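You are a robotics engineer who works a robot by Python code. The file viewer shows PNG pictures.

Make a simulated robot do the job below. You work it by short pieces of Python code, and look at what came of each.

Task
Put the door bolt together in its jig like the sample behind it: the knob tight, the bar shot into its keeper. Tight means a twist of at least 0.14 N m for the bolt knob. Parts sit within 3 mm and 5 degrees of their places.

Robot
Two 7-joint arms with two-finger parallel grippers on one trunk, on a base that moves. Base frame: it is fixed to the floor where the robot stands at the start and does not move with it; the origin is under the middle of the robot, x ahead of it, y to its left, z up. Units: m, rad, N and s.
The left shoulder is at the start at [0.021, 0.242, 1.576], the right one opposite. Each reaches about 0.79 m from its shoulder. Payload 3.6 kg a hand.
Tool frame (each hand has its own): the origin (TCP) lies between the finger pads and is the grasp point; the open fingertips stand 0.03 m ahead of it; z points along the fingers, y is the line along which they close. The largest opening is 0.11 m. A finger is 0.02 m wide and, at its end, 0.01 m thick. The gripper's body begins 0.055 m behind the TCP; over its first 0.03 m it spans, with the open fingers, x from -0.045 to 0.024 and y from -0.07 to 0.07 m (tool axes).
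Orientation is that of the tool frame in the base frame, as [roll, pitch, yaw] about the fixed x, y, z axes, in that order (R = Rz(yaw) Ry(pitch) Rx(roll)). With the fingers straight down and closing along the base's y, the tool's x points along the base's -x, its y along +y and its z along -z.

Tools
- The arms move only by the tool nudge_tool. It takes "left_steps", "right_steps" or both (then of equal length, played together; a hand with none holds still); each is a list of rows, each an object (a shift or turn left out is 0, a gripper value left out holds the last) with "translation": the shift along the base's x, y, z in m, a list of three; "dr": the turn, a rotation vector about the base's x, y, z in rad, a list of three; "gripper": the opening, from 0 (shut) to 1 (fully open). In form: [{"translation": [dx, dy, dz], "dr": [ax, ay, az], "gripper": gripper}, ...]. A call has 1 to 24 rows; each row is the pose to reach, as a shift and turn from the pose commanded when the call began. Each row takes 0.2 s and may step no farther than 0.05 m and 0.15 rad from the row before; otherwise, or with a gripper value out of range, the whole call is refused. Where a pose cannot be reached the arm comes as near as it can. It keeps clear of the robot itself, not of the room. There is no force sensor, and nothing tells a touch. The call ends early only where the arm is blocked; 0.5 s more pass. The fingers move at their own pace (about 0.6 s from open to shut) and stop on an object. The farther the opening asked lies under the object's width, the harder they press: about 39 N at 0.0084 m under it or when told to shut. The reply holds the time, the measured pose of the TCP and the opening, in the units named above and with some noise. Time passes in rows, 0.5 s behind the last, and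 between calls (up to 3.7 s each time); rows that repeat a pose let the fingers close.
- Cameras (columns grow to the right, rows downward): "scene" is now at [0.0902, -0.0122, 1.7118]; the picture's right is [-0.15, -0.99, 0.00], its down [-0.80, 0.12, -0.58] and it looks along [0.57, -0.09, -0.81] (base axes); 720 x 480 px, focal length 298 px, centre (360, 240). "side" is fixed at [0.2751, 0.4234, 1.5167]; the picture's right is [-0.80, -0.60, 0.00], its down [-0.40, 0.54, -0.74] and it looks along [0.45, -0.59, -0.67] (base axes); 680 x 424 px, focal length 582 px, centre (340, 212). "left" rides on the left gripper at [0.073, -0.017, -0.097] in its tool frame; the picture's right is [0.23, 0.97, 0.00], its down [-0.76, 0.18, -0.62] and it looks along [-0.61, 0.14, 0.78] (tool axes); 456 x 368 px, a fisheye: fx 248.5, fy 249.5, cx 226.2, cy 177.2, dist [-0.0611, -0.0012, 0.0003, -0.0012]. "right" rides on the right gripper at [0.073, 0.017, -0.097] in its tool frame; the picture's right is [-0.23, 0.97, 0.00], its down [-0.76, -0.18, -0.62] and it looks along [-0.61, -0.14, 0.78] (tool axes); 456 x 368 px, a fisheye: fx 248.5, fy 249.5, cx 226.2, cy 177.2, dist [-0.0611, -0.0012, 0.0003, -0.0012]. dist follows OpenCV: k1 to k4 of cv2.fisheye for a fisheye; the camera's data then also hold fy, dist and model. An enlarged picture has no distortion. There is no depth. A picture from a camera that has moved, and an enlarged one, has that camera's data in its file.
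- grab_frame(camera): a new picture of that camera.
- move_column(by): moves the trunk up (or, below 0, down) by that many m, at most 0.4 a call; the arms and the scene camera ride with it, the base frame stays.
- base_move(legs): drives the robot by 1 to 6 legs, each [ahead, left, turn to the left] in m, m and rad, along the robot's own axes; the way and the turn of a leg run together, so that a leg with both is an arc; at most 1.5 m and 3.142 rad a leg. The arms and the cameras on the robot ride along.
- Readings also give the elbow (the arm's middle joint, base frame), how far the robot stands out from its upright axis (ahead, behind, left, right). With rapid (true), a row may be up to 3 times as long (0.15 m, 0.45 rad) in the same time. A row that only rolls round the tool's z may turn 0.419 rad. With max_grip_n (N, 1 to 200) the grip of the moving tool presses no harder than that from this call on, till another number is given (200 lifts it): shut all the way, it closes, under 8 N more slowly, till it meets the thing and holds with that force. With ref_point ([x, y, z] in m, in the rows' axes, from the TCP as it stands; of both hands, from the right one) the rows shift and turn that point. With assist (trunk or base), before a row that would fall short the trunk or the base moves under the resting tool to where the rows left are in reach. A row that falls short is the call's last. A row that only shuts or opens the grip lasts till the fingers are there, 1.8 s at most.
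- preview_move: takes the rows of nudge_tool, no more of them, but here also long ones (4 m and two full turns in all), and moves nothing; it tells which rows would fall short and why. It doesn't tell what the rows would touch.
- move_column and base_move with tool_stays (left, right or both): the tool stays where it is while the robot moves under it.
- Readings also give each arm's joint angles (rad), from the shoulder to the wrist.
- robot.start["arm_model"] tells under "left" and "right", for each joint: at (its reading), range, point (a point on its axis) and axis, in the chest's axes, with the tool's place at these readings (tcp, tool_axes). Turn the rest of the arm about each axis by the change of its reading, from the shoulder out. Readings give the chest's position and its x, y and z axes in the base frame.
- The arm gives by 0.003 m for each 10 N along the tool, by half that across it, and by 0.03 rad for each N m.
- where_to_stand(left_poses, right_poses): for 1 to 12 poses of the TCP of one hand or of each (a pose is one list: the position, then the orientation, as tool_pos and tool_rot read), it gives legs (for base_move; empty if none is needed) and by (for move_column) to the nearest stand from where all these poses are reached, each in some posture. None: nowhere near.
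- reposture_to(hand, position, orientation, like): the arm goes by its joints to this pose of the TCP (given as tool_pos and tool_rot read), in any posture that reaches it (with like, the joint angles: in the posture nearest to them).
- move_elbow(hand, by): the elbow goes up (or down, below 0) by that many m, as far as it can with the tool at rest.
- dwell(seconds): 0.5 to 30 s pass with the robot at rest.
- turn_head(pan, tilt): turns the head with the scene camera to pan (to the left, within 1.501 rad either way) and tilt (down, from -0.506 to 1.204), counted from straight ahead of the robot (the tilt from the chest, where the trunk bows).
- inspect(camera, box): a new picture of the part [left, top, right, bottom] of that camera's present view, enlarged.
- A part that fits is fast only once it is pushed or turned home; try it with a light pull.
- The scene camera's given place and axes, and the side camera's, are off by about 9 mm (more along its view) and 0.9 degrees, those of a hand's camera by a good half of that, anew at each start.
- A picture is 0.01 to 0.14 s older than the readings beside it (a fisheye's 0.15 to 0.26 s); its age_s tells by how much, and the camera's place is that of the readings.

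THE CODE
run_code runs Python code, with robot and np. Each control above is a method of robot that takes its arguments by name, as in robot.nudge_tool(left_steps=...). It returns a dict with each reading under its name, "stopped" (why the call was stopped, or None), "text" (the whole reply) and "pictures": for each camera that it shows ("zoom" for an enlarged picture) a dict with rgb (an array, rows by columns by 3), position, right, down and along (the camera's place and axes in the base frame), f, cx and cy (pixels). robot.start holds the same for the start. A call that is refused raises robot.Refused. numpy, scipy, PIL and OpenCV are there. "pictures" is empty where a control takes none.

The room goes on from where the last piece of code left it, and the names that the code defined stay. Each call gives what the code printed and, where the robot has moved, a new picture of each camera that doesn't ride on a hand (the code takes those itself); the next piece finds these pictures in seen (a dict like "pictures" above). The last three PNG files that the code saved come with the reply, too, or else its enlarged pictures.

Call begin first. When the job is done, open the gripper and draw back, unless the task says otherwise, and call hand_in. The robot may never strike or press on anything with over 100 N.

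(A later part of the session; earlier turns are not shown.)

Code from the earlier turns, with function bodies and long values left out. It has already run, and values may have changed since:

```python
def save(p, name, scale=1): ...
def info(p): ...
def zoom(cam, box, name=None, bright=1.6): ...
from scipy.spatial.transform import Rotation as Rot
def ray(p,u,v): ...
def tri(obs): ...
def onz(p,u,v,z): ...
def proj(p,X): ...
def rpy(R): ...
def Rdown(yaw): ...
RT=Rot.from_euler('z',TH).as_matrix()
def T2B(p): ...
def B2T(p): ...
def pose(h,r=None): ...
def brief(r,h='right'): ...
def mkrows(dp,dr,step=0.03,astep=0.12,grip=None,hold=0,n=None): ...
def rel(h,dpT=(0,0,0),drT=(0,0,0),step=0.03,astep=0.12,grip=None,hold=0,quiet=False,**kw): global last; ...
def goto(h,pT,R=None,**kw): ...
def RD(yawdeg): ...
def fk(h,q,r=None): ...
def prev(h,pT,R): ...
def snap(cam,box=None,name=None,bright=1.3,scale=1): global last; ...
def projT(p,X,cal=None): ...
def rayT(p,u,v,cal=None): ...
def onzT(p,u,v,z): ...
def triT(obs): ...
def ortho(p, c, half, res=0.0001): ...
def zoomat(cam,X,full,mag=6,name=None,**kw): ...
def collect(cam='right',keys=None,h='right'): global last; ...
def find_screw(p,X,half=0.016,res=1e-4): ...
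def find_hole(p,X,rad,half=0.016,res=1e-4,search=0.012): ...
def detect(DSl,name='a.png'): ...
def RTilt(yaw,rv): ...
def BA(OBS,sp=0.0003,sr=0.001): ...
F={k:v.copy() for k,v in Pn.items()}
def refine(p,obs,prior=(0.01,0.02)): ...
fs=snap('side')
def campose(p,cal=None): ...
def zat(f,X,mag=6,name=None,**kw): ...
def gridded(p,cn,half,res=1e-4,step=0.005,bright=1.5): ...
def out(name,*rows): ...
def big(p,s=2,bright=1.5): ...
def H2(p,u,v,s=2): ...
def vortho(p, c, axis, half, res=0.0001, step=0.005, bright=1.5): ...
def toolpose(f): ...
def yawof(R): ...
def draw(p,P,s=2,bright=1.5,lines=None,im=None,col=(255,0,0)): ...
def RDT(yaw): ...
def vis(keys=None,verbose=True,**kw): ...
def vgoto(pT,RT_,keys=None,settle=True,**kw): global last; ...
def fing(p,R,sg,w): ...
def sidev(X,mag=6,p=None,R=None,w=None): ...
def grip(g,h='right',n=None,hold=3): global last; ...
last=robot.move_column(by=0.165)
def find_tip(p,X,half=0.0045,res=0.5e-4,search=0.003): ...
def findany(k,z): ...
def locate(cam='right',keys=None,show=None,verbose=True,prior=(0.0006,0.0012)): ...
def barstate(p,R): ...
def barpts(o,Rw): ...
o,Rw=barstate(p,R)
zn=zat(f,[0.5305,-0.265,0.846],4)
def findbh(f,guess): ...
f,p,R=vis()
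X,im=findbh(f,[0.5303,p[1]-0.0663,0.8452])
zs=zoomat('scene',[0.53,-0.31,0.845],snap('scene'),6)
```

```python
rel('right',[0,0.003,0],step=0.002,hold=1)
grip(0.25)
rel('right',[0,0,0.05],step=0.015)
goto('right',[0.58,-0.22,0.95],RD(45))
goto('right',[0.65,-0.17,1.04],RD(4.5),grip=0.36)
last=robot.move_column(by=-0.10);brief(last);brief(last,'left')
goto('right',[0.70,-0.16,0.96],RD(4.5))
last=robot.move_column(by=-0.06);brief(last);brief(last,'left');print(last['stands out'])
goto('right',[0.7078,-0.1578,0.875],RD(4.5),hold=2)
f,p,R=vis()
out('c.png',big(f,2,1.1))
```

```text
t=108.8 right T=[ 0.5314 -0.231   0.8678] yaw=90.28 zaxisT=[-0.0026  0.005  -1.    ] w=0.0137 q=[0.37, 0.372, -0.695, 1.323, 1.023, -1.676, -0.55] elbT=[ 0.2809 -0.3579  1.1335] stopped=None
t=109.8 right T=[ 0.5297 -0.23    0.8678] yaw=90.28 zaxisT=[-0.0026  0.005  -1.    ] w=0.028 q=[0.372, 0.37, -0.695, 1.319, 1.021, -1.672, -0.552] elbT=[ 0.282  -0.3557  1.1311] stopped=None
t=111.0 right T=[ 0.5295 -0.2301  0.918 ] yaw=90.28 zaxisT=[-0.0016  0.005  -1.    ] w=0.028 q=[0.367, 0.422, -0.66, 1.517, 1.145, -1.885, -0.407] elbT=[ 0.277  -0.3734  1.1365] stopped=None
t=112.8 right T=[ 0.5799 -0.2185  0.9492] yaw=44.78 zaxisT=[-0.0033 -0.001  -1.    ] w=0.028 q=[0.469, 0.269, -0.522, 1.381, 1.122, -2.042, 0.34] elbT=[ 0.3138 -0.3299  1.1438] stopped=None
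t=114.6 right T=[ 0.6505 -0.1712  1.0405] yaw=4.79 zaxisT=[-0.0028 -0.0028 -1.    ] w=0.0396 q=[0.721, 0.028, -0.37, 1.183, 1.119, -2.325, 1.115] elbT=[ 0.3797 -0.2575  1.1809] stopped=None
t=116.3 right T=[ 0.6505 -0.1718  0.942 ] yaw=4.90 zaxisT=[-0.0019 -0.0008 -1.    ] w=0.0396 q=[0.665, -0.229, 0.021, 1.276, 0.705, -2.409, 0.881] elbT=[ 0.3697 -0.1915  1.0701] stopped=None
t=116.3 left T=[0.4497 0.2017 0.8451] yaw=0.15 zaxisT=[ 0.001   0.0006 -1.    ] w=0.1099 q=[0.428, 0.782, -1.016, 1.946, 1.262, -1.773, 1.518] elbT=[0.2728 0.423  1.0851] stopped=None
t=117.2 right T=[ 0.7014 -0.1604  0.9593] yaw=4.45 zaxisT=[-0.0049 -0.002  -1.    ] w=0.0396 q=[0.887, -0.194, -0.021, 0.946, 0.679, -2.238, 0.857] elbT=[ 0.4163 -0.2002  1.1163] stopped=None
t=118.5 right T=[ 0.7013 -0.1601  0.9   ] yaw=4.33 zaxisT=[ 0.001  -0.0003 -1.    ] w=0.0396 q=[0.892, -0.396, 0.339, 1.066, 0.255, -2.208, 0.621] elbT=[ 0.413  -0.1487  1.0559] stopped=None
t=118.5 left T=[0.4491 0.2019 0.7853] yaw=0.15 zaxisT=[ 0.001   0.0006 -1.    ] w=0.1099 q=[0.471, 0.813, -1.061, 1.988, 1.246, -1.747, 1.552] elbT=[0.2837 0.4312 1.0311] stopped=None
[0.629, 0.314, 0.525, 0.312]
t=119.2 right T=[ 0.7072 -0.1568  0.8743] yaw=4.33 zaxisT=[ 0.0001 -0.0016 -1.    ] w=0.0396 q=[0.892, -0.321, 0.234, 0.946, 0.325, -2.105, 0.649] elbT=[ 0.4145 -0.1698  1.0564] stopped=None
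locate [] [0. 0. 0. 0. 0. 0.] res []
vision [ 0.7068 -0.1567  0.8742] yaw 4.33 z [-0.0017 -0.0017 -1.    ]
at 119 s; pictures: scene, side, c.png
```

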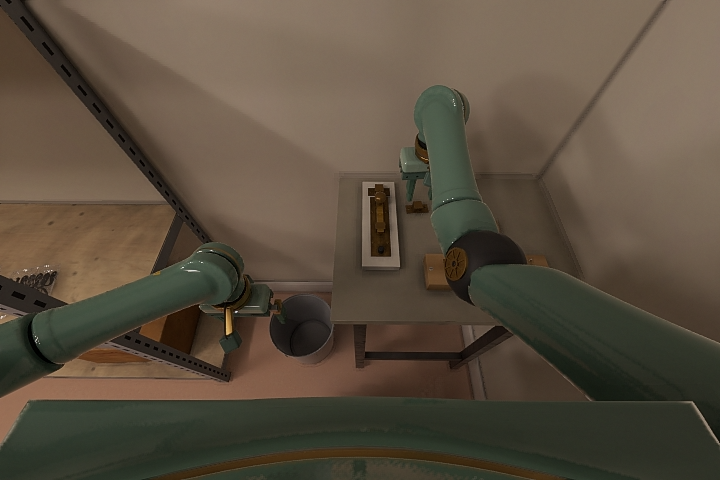

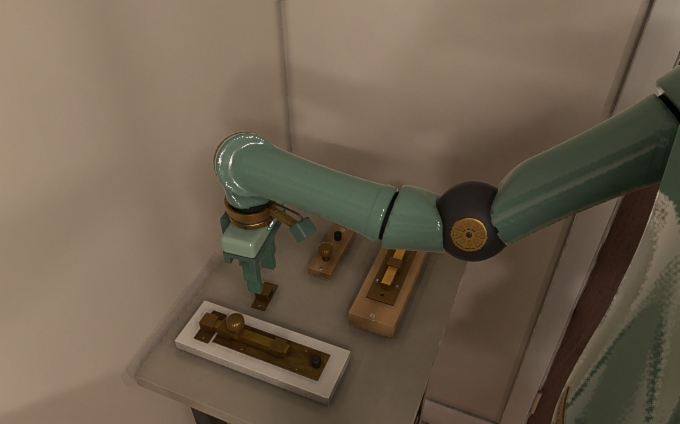

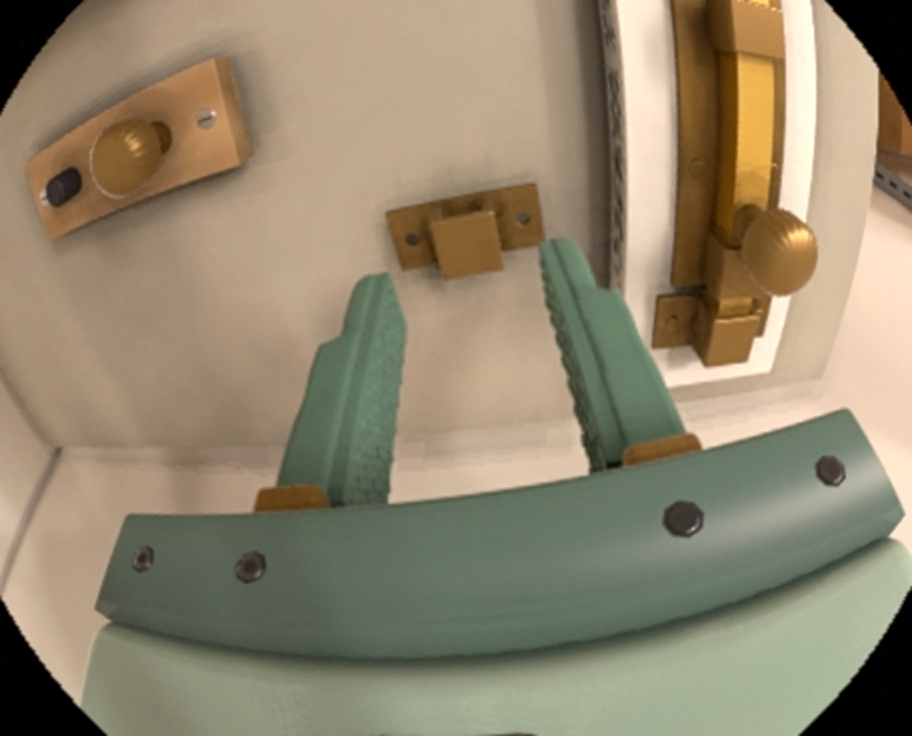

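```python
zk=zat(f,[0.7078,-0.1578,0.808],4)
h1,i1=find_hole(zk,[0.7062,-0.1378,0.8038],0.0024,half=0.006,search=0.003);h2,i2=find_hole(zk,[0.7094,-0.1777,0.8038],0.0024,half=0.006,search=0.003);print(h1,h2,np.linalg.norm(h1-h2))
zL=zat(f,F['hL']);X,i3=find_screw(zL,F['hL'],half=0.009);print(X)
out('a.png',[gridded(zk,[0.71,-0.1578,0.8038],(0.025,0.035)),gridded(zk,[0.71,-0.1578,0.819],(0.025,0.035))],[i1,i2],i3)
zsam=zat(f,[0.72,-0.065,0.83],2.8);out('b.png',big(zsam))
sS=zat(fs,[0.66,-0.06,0.82],3.3)
out('c.png',gridded(sS,[0.67,-0.06,0.8205],(0.115,0.05),res=2e-4,step=0.01))
```

```text
[ 0.7061 -0.1367  0.8038] [ 0.7086 -0.1768  0.8038] 0.04022694175008826
None
at 119 s; pictures: a.png, b.png, c.png
```

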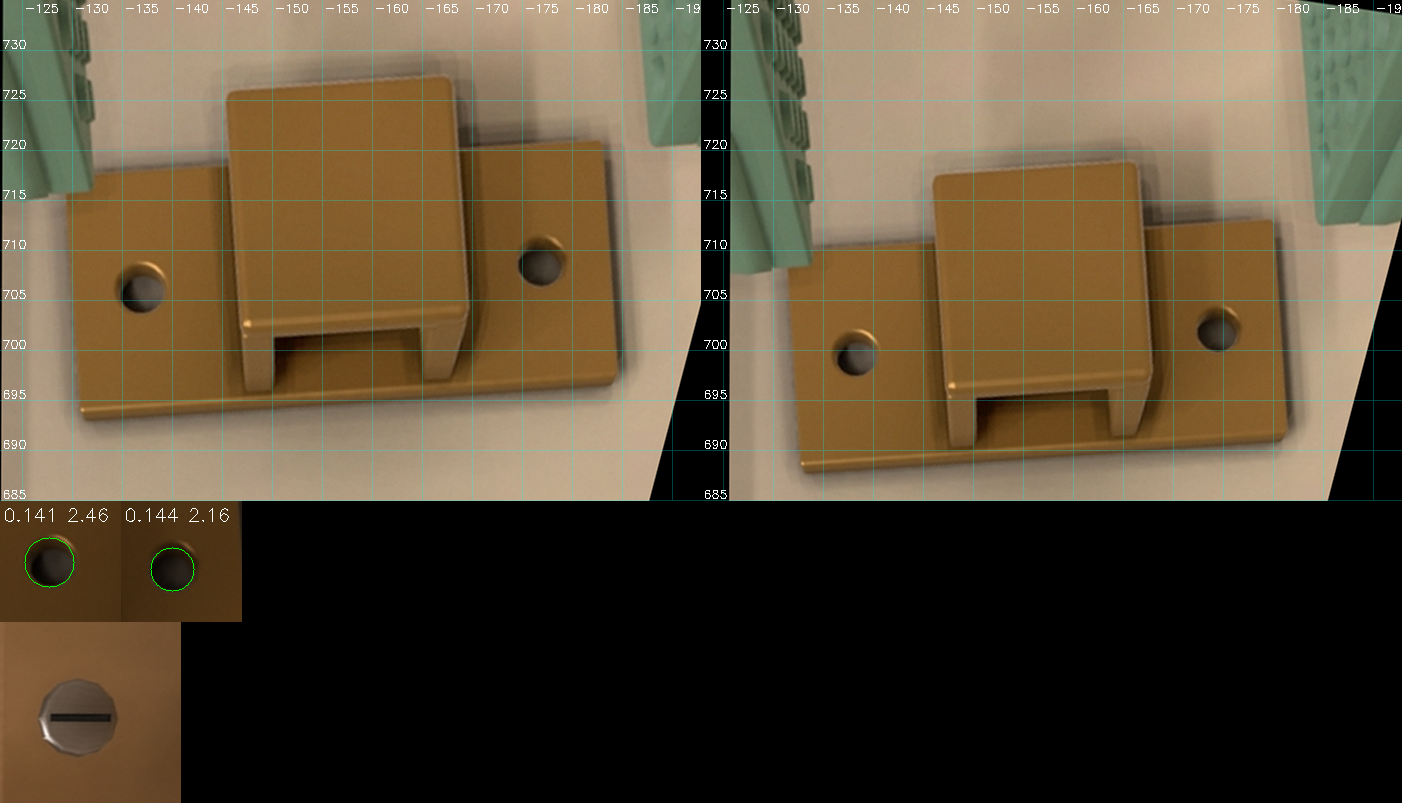

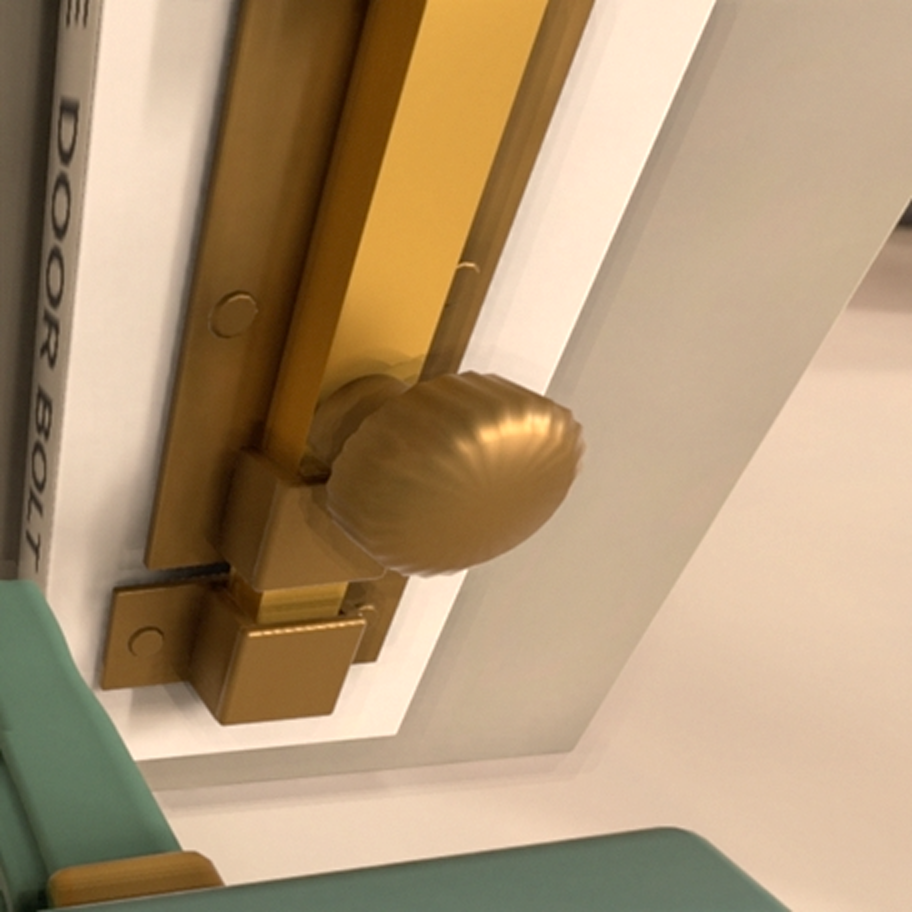

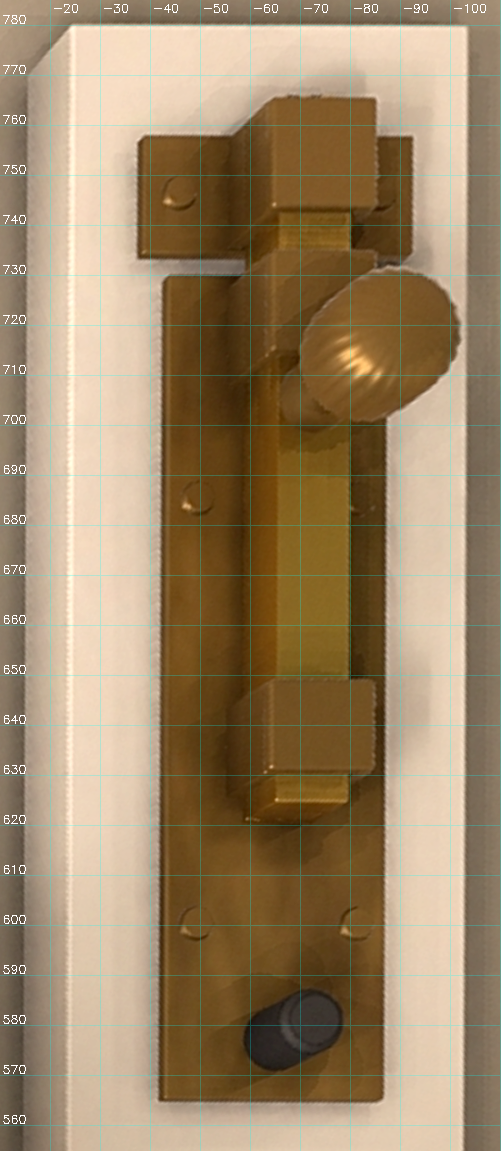

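```python
rel('right',np.array([0.7086,-0.1567,0.8388])-p,Rot.from_matrix(RDT(3.8)@R.T).as_rotvec(),step=0.008,hold=2,grip=0.3)
f,p,R=vis()
zk=zat(f,[0.7078,-0.1578,0.808],3.5)
out('a.png',[gridded(zk,[0.71,-0.1578,0.8038],(0.025,0.035)),gridded(zk,[0.71,-0.1578,0.819],(0.025,0.035))])
s1,im=sidev([0.7078,-0.1578,0.815],6,p,R,last['right_gripper_width']);out('b.png',im)
```

```text
t=120.7 right T=[ 0.7107 -0.1581  0.8372] yaw=3.82 zaxisT=[-0.0008 -0.0037 -1.    ] w=0.0328 q=[0.897, -0.246, 0.129, 0.784, 0.354, -1.92, 0.639] elbT=[ 0.424  -0.1898  1.0532] stopped=None
locate [] [0. 0. 0. 0. 0. 0.] res []
vision [ 0.7101 -0.1574  0.838 ] yaw 3.81 z [ 0.0013 -0.0027 -1.    ]
at 121 s; pictures: scene, side, a.png, b.png
```

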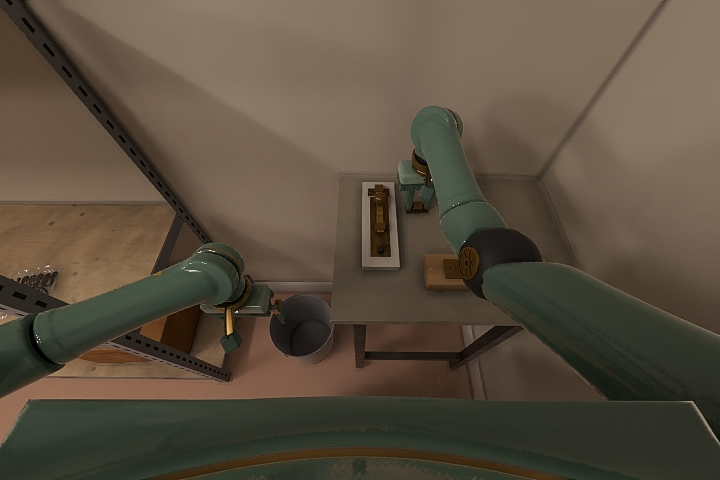

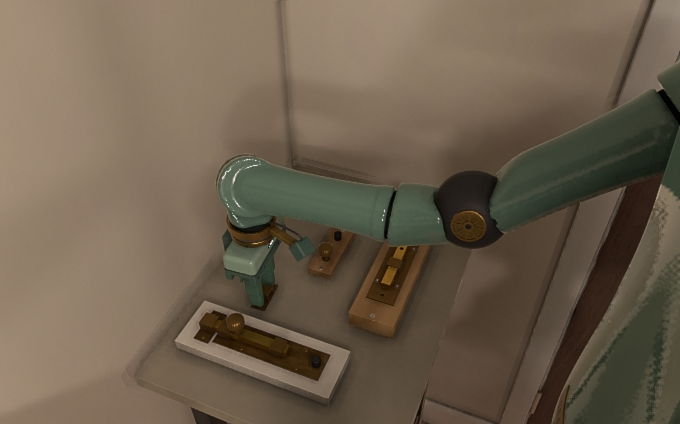

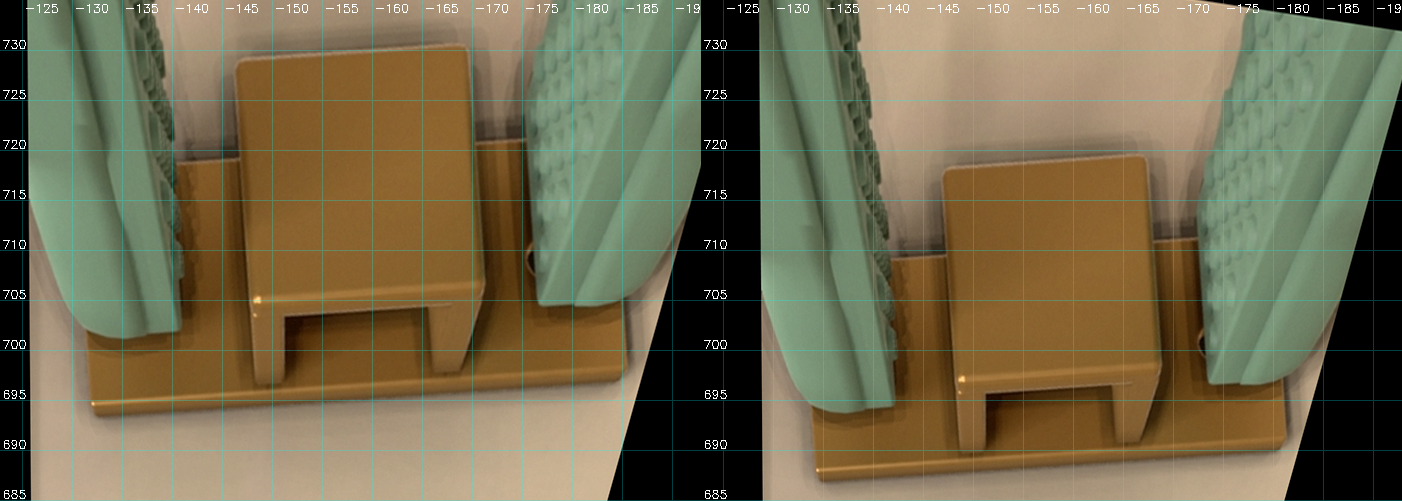

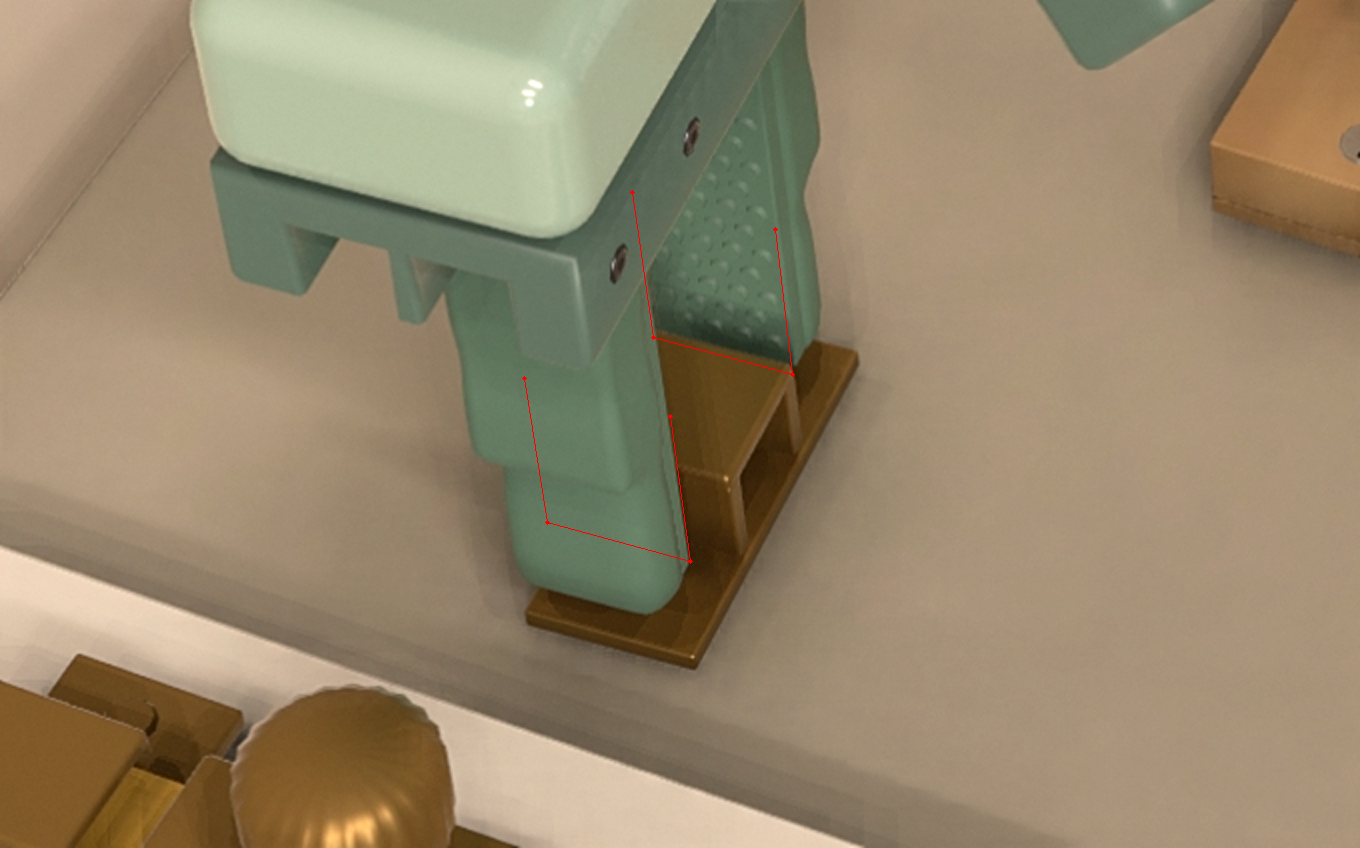

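```python
rel('right',[-0.0007,0,0.0007])
grip(0,n=30)
f,p,R=vis();fK,pK,RK=f,p,R
zk=zat(f,[0.7078,-0.1578,0.808],3.5);zK=zk
out('a.png',[gridded(zk,[0.706,-0.1578,0.8038],(0.02,0.032),res=0.5e-4)],[gridded(zk,[0.708,-0.1578,0.819],(0.016,0.032),res=0.5e-4)])
```

```text
t=121.1 right T=[ 0.7097 -0.1579  0.8387] yaw=3.82 zaxisT=[ 0.0011 -0.0015 -1.    ] w=0.0328 q=[0.894, -0.248, 0.131, 0.794, 0.354, -1.927, 0.639] elbT=[ 0.4233 -0.1857  1.0533] stopped=None
t=122.9 right T=[ 0.7093 -0.1575  0.8392] yaw=3.82 zaxisT=[-0.0009 -0.0017 -1.    ] w=0.0202 q=[0.892, -0.251, 0.133, 0.799, 0.354, -1.93, 0.641] elbT=[ 0.4214 -0.1878  1.052 ] stopped=None
locate [] [0. 0. 0. 0. 0. 0.] res []
vision [ 0.7095 -0.1565  0.839 ] yaw 3.75 z [ 0.0017 -0.0016 -1.    ]
at 123 s; pictures: scene, side, a.png
```

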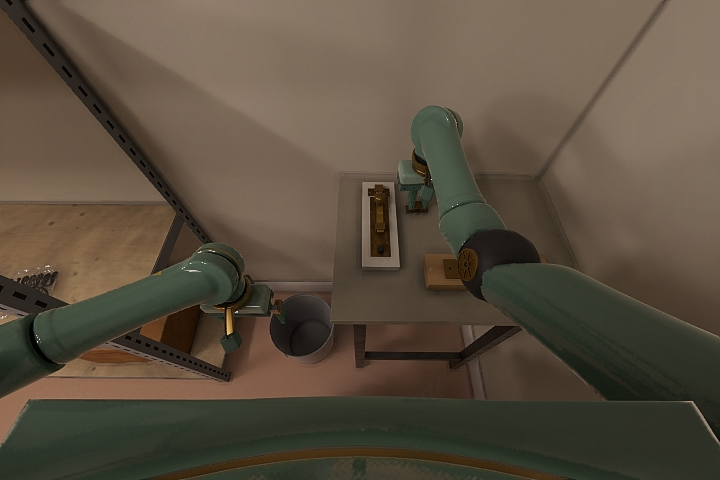

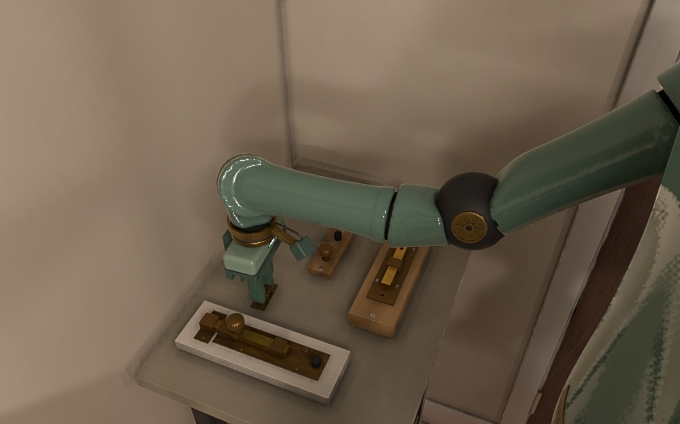

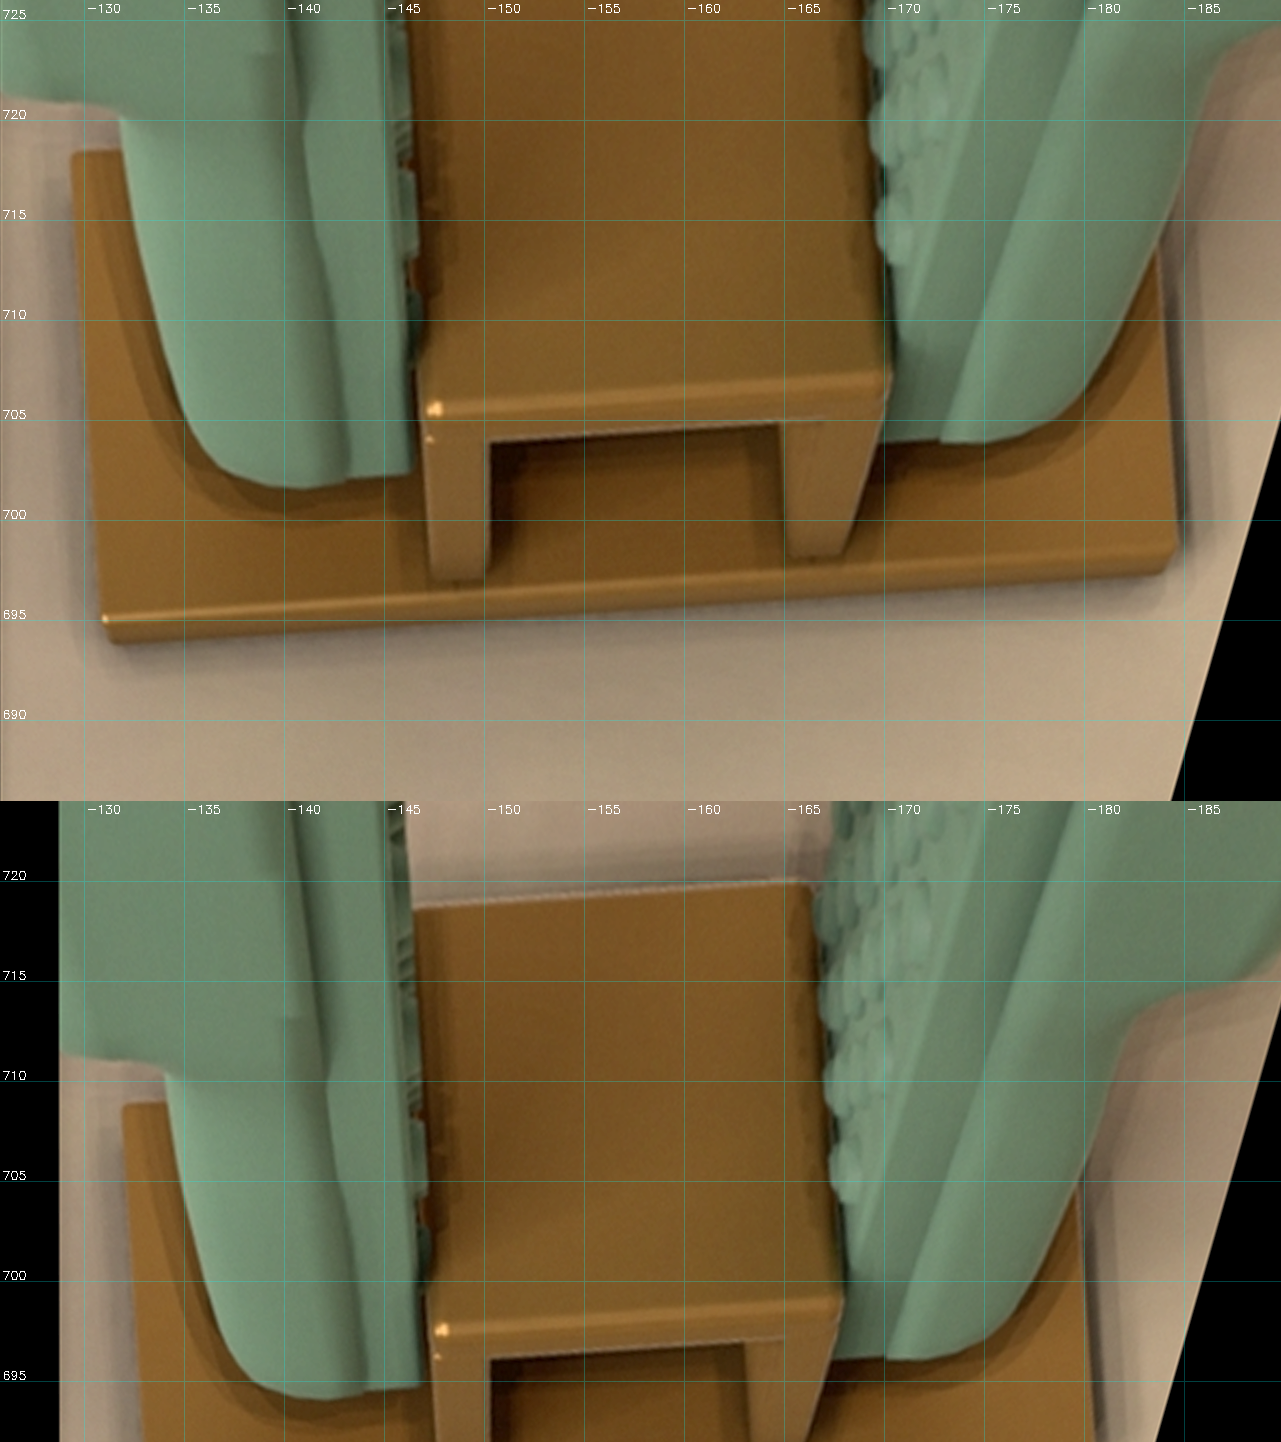

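```python
Rz=lambda d:Rot.from_euler('z',np.radians(d)).as_matrix()
k_o=RK.T@(np.array([0.70867,-0.15692,0.8038])-pK);k_R=RK.T@Rz(4.0);print(k_o)
rel('right',[0,0,0.07],step=0.015)
last=robot.move_column(by=0.11);brief(last)
goto('right',[0.60,-0.28,0.94],RD(-45))
KT=np.array([0.53005,-0.37255,0.8336]);Rt=Rz(-90.35)@k_R.T;pt=KT-Rt@k_o;print(pt)
goto('right',pt+[0,0,0.035],RT@Rt,hold=2)
print(last['stands out'])
f,p,R=vis(show='b.png');out('c.png',big(f,2,1.1))
```

```text
[ 0.0009 -0.0003  0.0352]
t=124.3 right T=[ 0.7078 -0.1589  0.9088] yaw=3.82 zaxisT=[ 0.0031 -0.0014 -1.    ] w=0.0202 q=[0.899, -0.278, 0.115, 1.03, 0.55, -2.29, 0.815] elbT=[ 0.4202 -0.1826  1.0551] stopped=None
t=126.2 right T=[ 0.7074 -0.1581  1.0186] yaw=3.93 zaxisT=[ 0.0062 -0.0022 -1.    ] w=0.0202 q=[0.967, -0.363, 0.401, 0.846, 0.166, -2.075, 0.597] elbT=[ 0.4172 -0.1627  1.2004] stopped=None
t=128.4 right T=[ 0.6003 -0.278   0.9418] yaw=-45.30 zaxisT=[ 0.0025  0.0011 -1.    ] w=0.0202 q=[0.49, -0.218, 0.333, 1.442, 0.48, -2.269, 1.309] elbT=[ 0.3211 -0.2042  1.0922] stopped=None
[ 0.5304 -0.3734  0.8688]
t=130.4 right T=[ 0.5298 -0.374   0.9036] yaw=-90.16 zaxisT=[-0.0026 -0.005  -1.    ] w=0.0202 q=[0.363, -0.185, 0.592, 1.58, 0.421, -2.169, 1.74] elbT=[ 0.2879 -0.222   1.0684] stopped=None
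[0.456, 0.314, 0.52, 0.408]
locate ['hR', 'p3', 'p4', 'k1', 'k2'] [ 0.83  0.   -0.84  0.33  0.58  0.24] res [ 0.01 -0.03  0.05 -0.06  0.07  0.09 -0.02  0.02 -0.12 -0.  ]
vision [ 0.5307 -0.3748  0.902 ] yaw -90.20 z [ 0.0002 -0.0053 -1.    ]
at 130 s; pictures: scene, side, b.png, c.png
```

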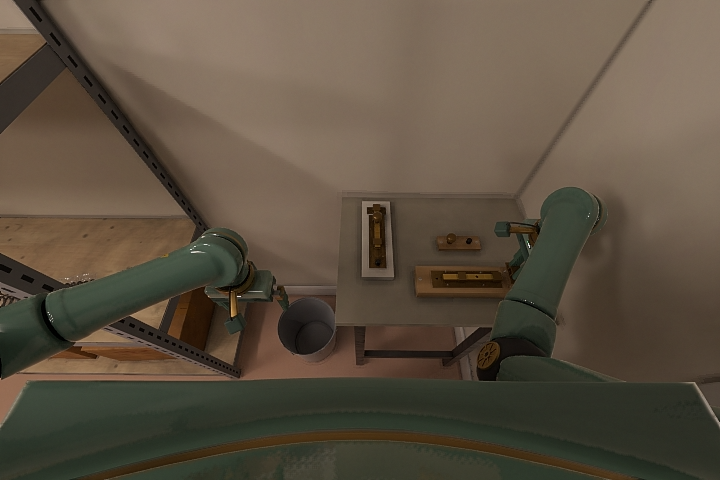

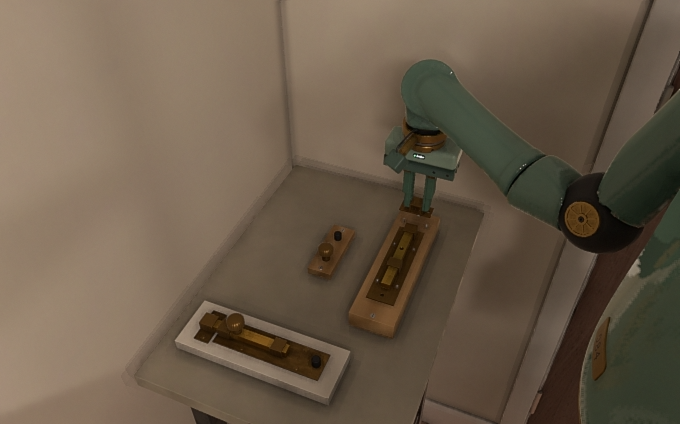

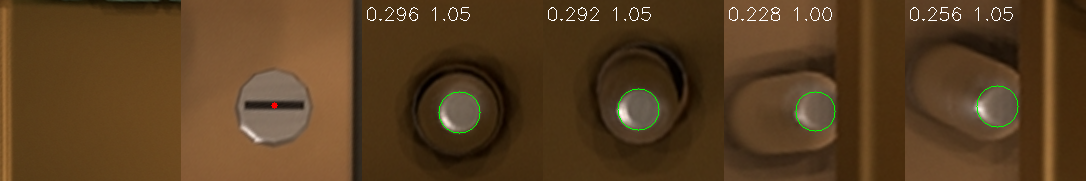

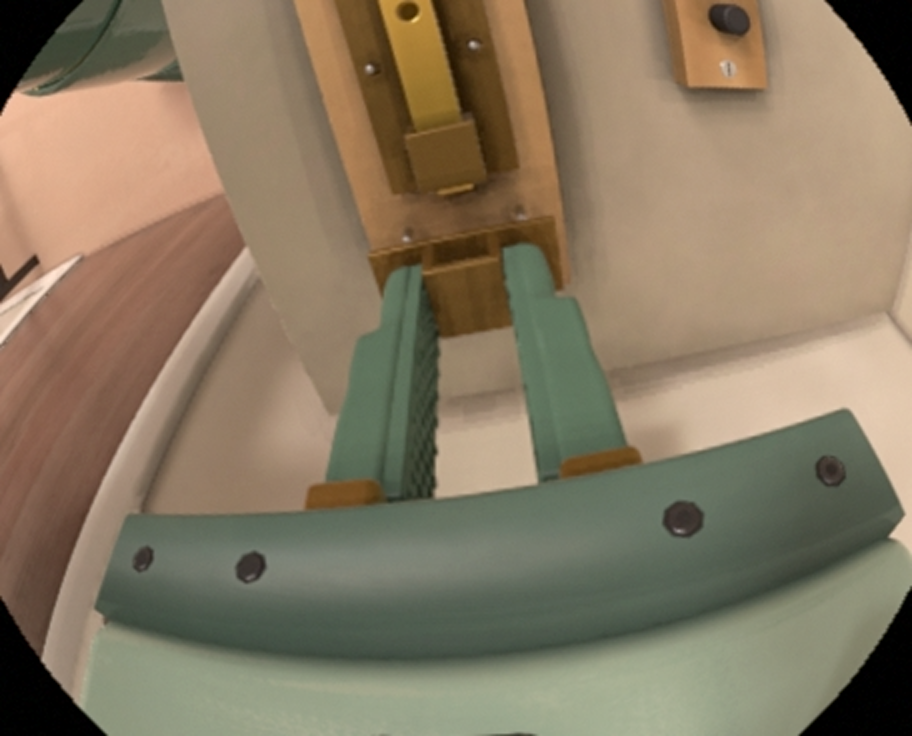

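```python
def corr(p,R,pt,Rt,**kw): return rel('right',np.array(pt)-p,Rot.from_matrix(Rt@R.T).as_rotvec(),**kw)
corr(p,R,pt+[0,0,0.010],Rt,step=0.006,hold=2)
f,p,R=vis(keys=['hR','p3','p4'])
def kstate(p,R):
    o=p+R@k_o;Rw=R@k_R;print('keeper',o,'err',o-KT,'yaw',np.degrees(np.arctan2(Rw[1,0],Rw[0,0])),'up',Rw[:,2]);return o,Rw
o,Rw=kstate(p,R)
def kpts(o,Rw): return [o+Rw@np.array(x) for x in [(-0.0119,0.0271,0),(-0.0119,-0.0271,0),(0.0119,-0.0271,0),(0.0119,0.0271,0),(0,0.02,0),(0,-0.02,0)]]
KL=[(0,1),(1,2),(2,3),(3,0)]
s1=zat(fs,o,6);zk=zat(f,o,3.5)
out('a.png',draw(s1,kpts(o,Rw),s=3,lines=KL)[300:1000,500:1500]);out('b.png',draw(zk,kpts(o,Rw),lines=KL))
```

```text
t=131.6 right T=[ 0.5292 -0.3734  0.8792] yaw=-90.73 zaxisT=[-0.0015  0.004  -1.    ] w=0.0202 q=[0.335, -0.15, 0.56, 1.51, 0.429, -2.084, 1.745] elbT=[ 0.2775 -0.231   1.0629] stopped=None
locate ['hR', 'p3', 'p4'] [ 0.11  0.9  -0.58 -0.26  0.2   0.55] res [ 0.03  0.04 -0.03 -0.1  -0.    0.07]
vision [ 0.5307 -0.3734  0.8788] yaw -90.69 z [-0.0015  0.0058 -1.    ]
keeper [ 0.5303 -0.3723  0.8437] err [0.0002 0.0003 0.0101] yaw -90.43801362128663 up [-0.0003 -0.0074  1.    ]
at 132 s; pictures: scene, side, a.png, b.png
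```

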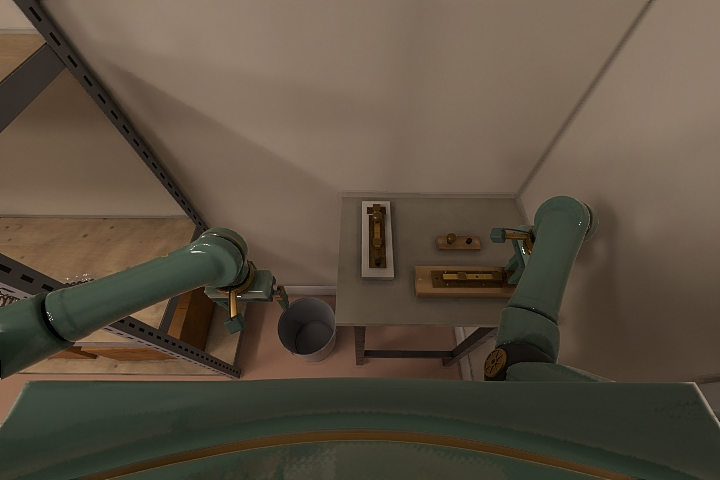

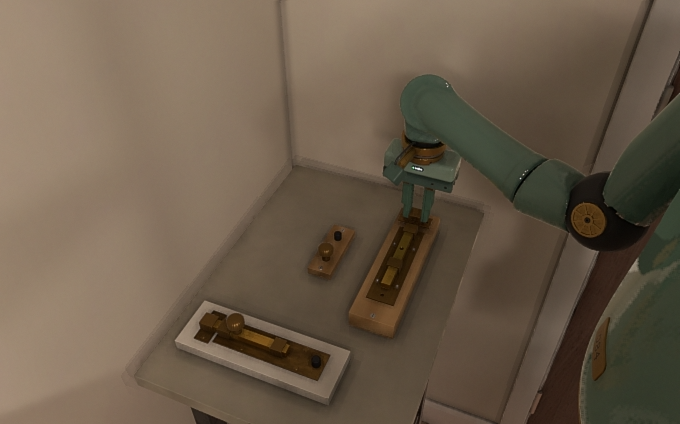

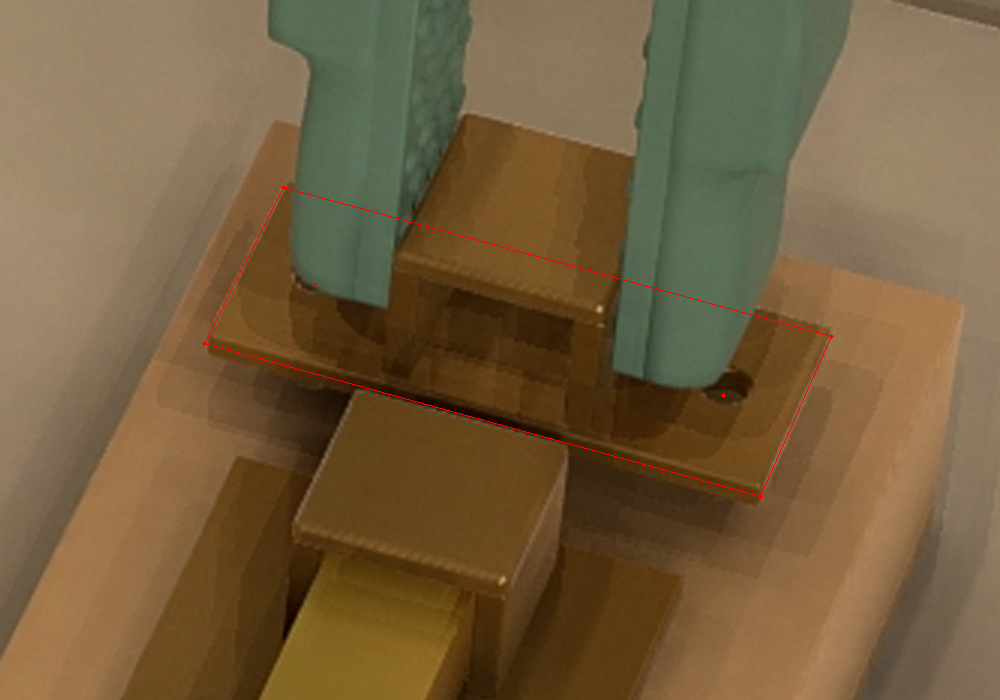

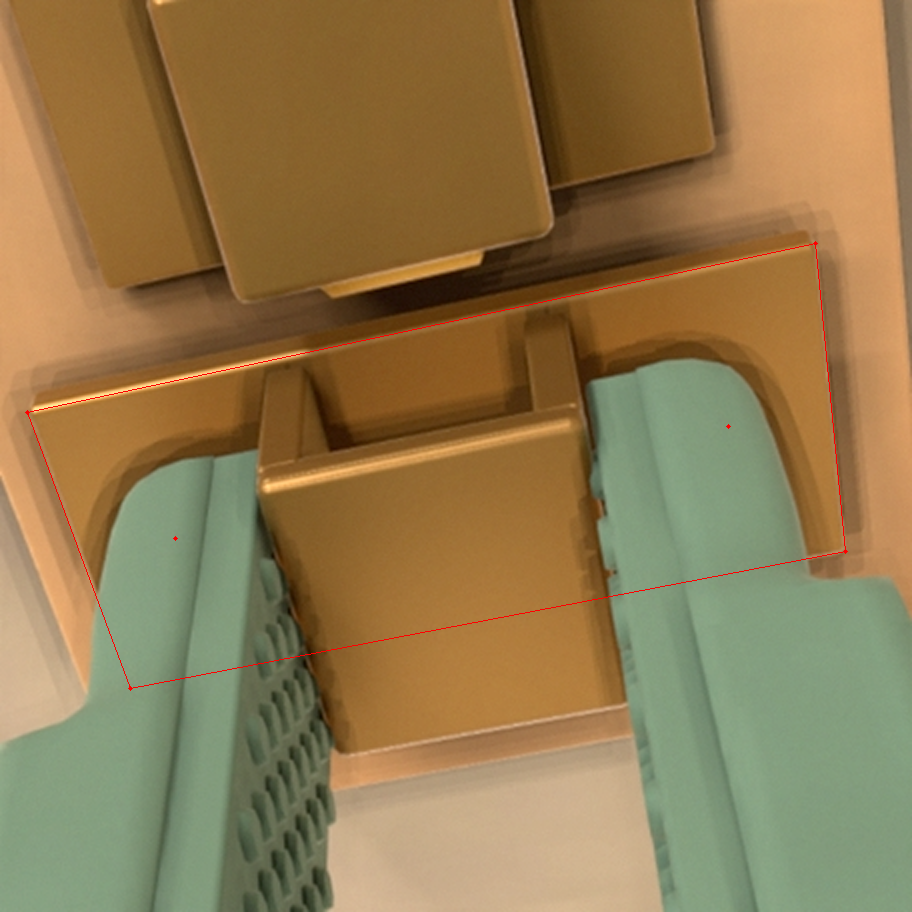

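```python
rel('right',[-0.0001,-0.0006,-0.002],step=0.002)
rel('right',[0,0,-0.004],step=0.001,hold=2)
f,p,R=vis(keys=['hR','p3','p4']);o,Rw=kstate(p,R)
s1=zat(fs,o,6);zk=zat(f,o,3.5)
out('a.png',draw(s1,kpts(o,Rw),s=3,lines=KL)[300:1000,500:1500]);out('b.png',draw(zk,kpts(o,Rw),lines=KL))
```

```text
t=132.2 right T=[ 0.5311 -0.373   0.8783] yaw=-90.73 zaxisT=[-0.0015  0.004  -1.    ] w=0.0202 q=[0.335, -0.148, 0.559, 1.504, 0.428, -2.077, 1.745] elbT=[ 0.2775 -0.231   1.0629] stopped=None
t=133.5 right T=[ 0.5292 -0.3733  0.8745] yaw=-90.73 zaxisT=[-0.0015  0.004  -1.    ] w=0.0202 q=[0.33, -0.143, 0.555, 1.496, 0.426, -2.061, 1.742] elbT=[ 0.2754 -0.2333  1.0622] stopped=None
locate ['hR', 'p3', 'p4'] [ 2.14  0.63 -0.32 -0.    1.63 -0.45] res [ 0.02 -0.02 -0.03 -0.08  0.04  0.14]
vision [ 0.5304 -0.3737  0.8744] yaw -90.69 z [-0.0011  0.0033 -1.    ]
keeper [ 0.53   -0.3727  0.8393] err [-0.     -0.0001  0.0057] yaw -90.43992588898803 up [-0.0007 -0.0049  1.    ]
at 134 s; pictures: scene, side, a.png, b.png
```

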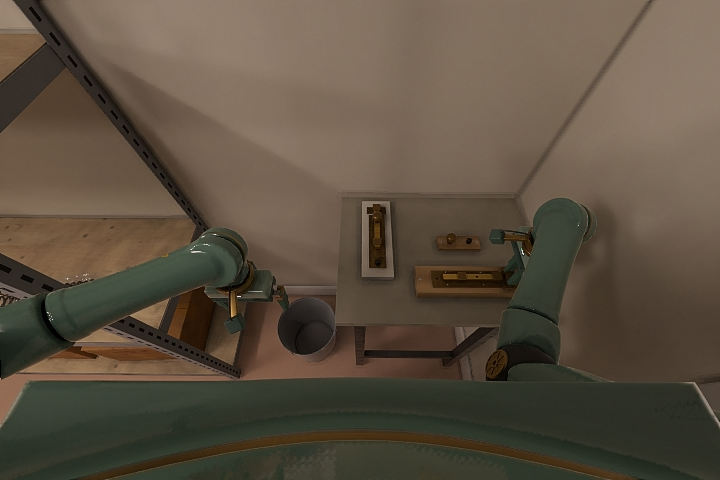

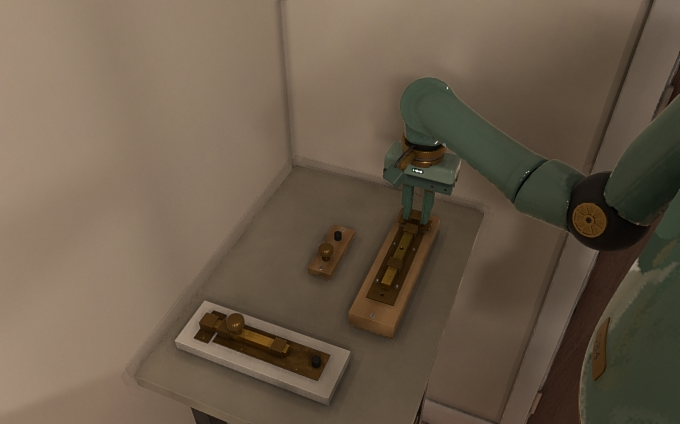

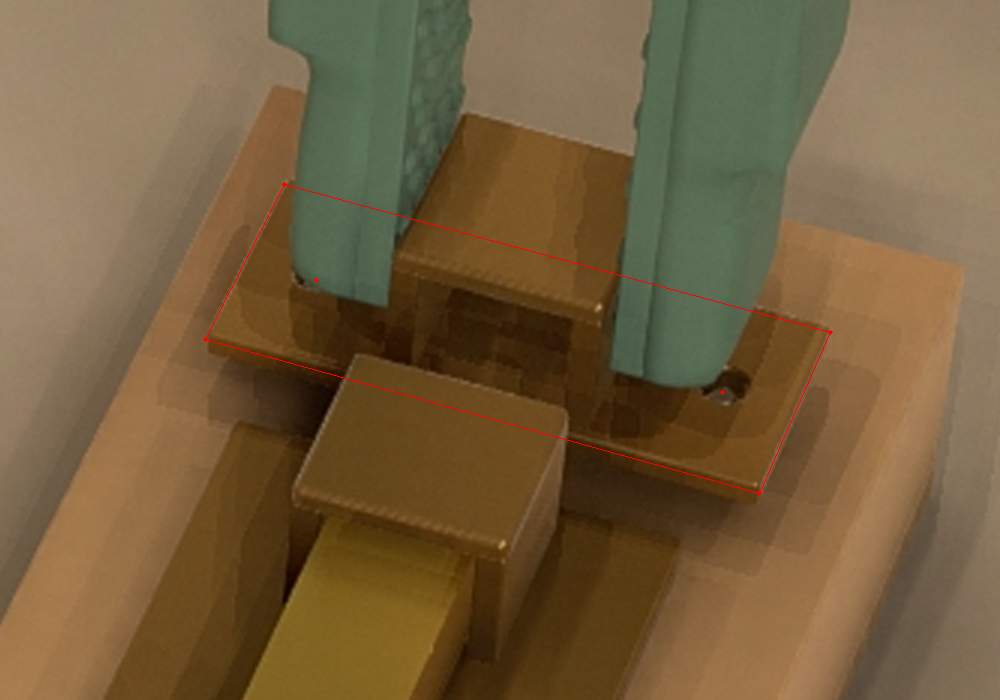

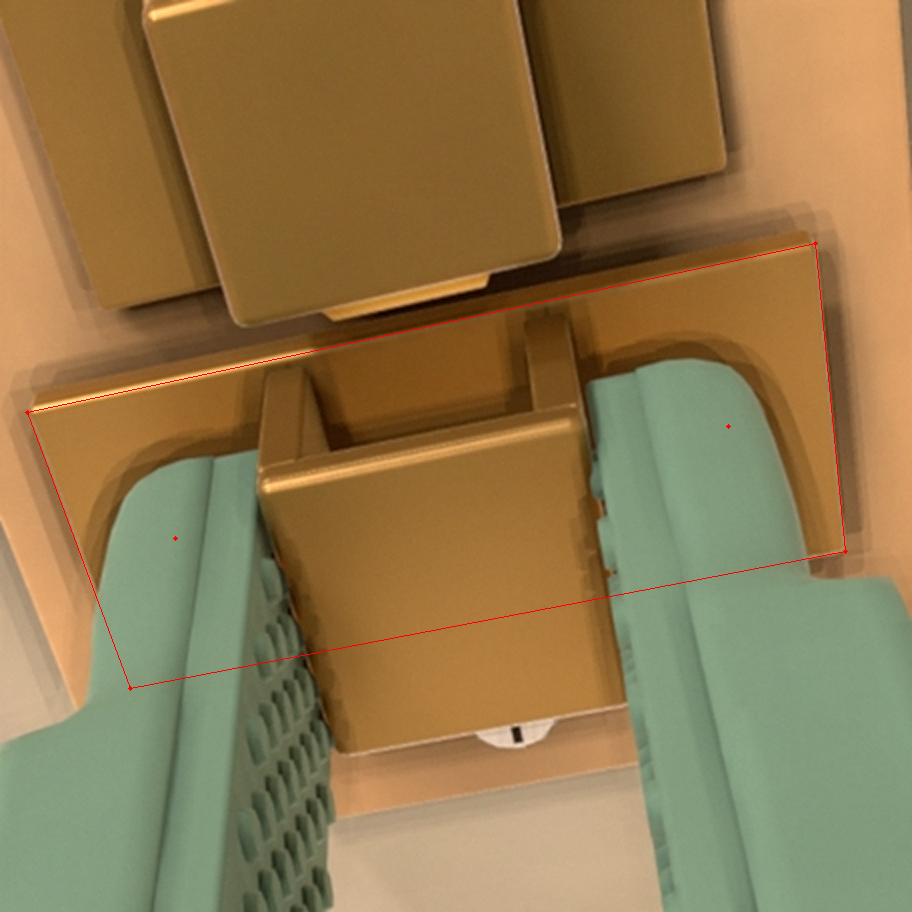

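```python
for dz in (0.003,0.0025):
    rel('right',[0,0,-dz],step=0.001,hold=2)
    f,p,R=vis(keys=['hR','p3','p4']);o,Rw=kstate(p,R)
s1=zat(fs,o,6);zk=zat(f,o,3.5)
out('a.png',draw(s1,kpts(o,Rw),s=3,lines=KL)[300:1000,500:1500]);out('b.png',draw(zk,kpts(o,Rw),lines=KL))
```

```text
t=134.6 right T=[ 0.5292 -0.3744  0.8713] yaw=-90.68 zaxisT=[-0.0005  0.006  -1.    ] w=0.0202 q=[0.328, -0.136, 0.555, 1.484, 0.428, -2.047, 1.735] elbT=[ 0.2769 -0.2351  1.0668] stopped=None
locate ['hR', 'p3', 'p4'] [-0.56 -0.23 -1.39  0.39  0.14 -0.43] res [ 0.01 -0.    0.   -0.07 -0.03  0.07]
vision [ 0.5305 -0.3747  0.8709] yaw -90.65 z [-0.0006  0.0062 -1.    ]
keeper [ 0.5302 -0.3735  0.8358] err [ 0.0001 -0.001   0.0022] yaw -90.39992235954932 up [-0.0012 -0.0078  1.    ]
t=135.7 right T=[ 0.5294 -0.3742  0.868 ] yaw=-90.79 zaxisT=[-0.0025  0.004  -1.    ] w=0.0202 q=[0.325, -0.134, 0.552, 1.475, 0.422, -2.033, 1.735] elbT=[ 0.277  -0.2363  1.0635] stopped=None
locate ['hR', 'p3', 'p4'] [ 0.46 -0.21 -0.21  0.3   0.96 -0.9 ] res [-0.   -0.04 -0.02 -0.05  0.03  0.1 ]
vision [ 0.5302 -0.3744  0.8684] yaw -90.68 z [-0.0008  0.0017 -1.    ]
keeper [ 0.5299 -0.3735  0.8333] err [-0.0002 -0.0009 -0.0003] yaw -90.43198265114607 up [-0.001  -0.0033  1.    ]
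at 136 s; pictures: scene, side, a.png, b.png
```

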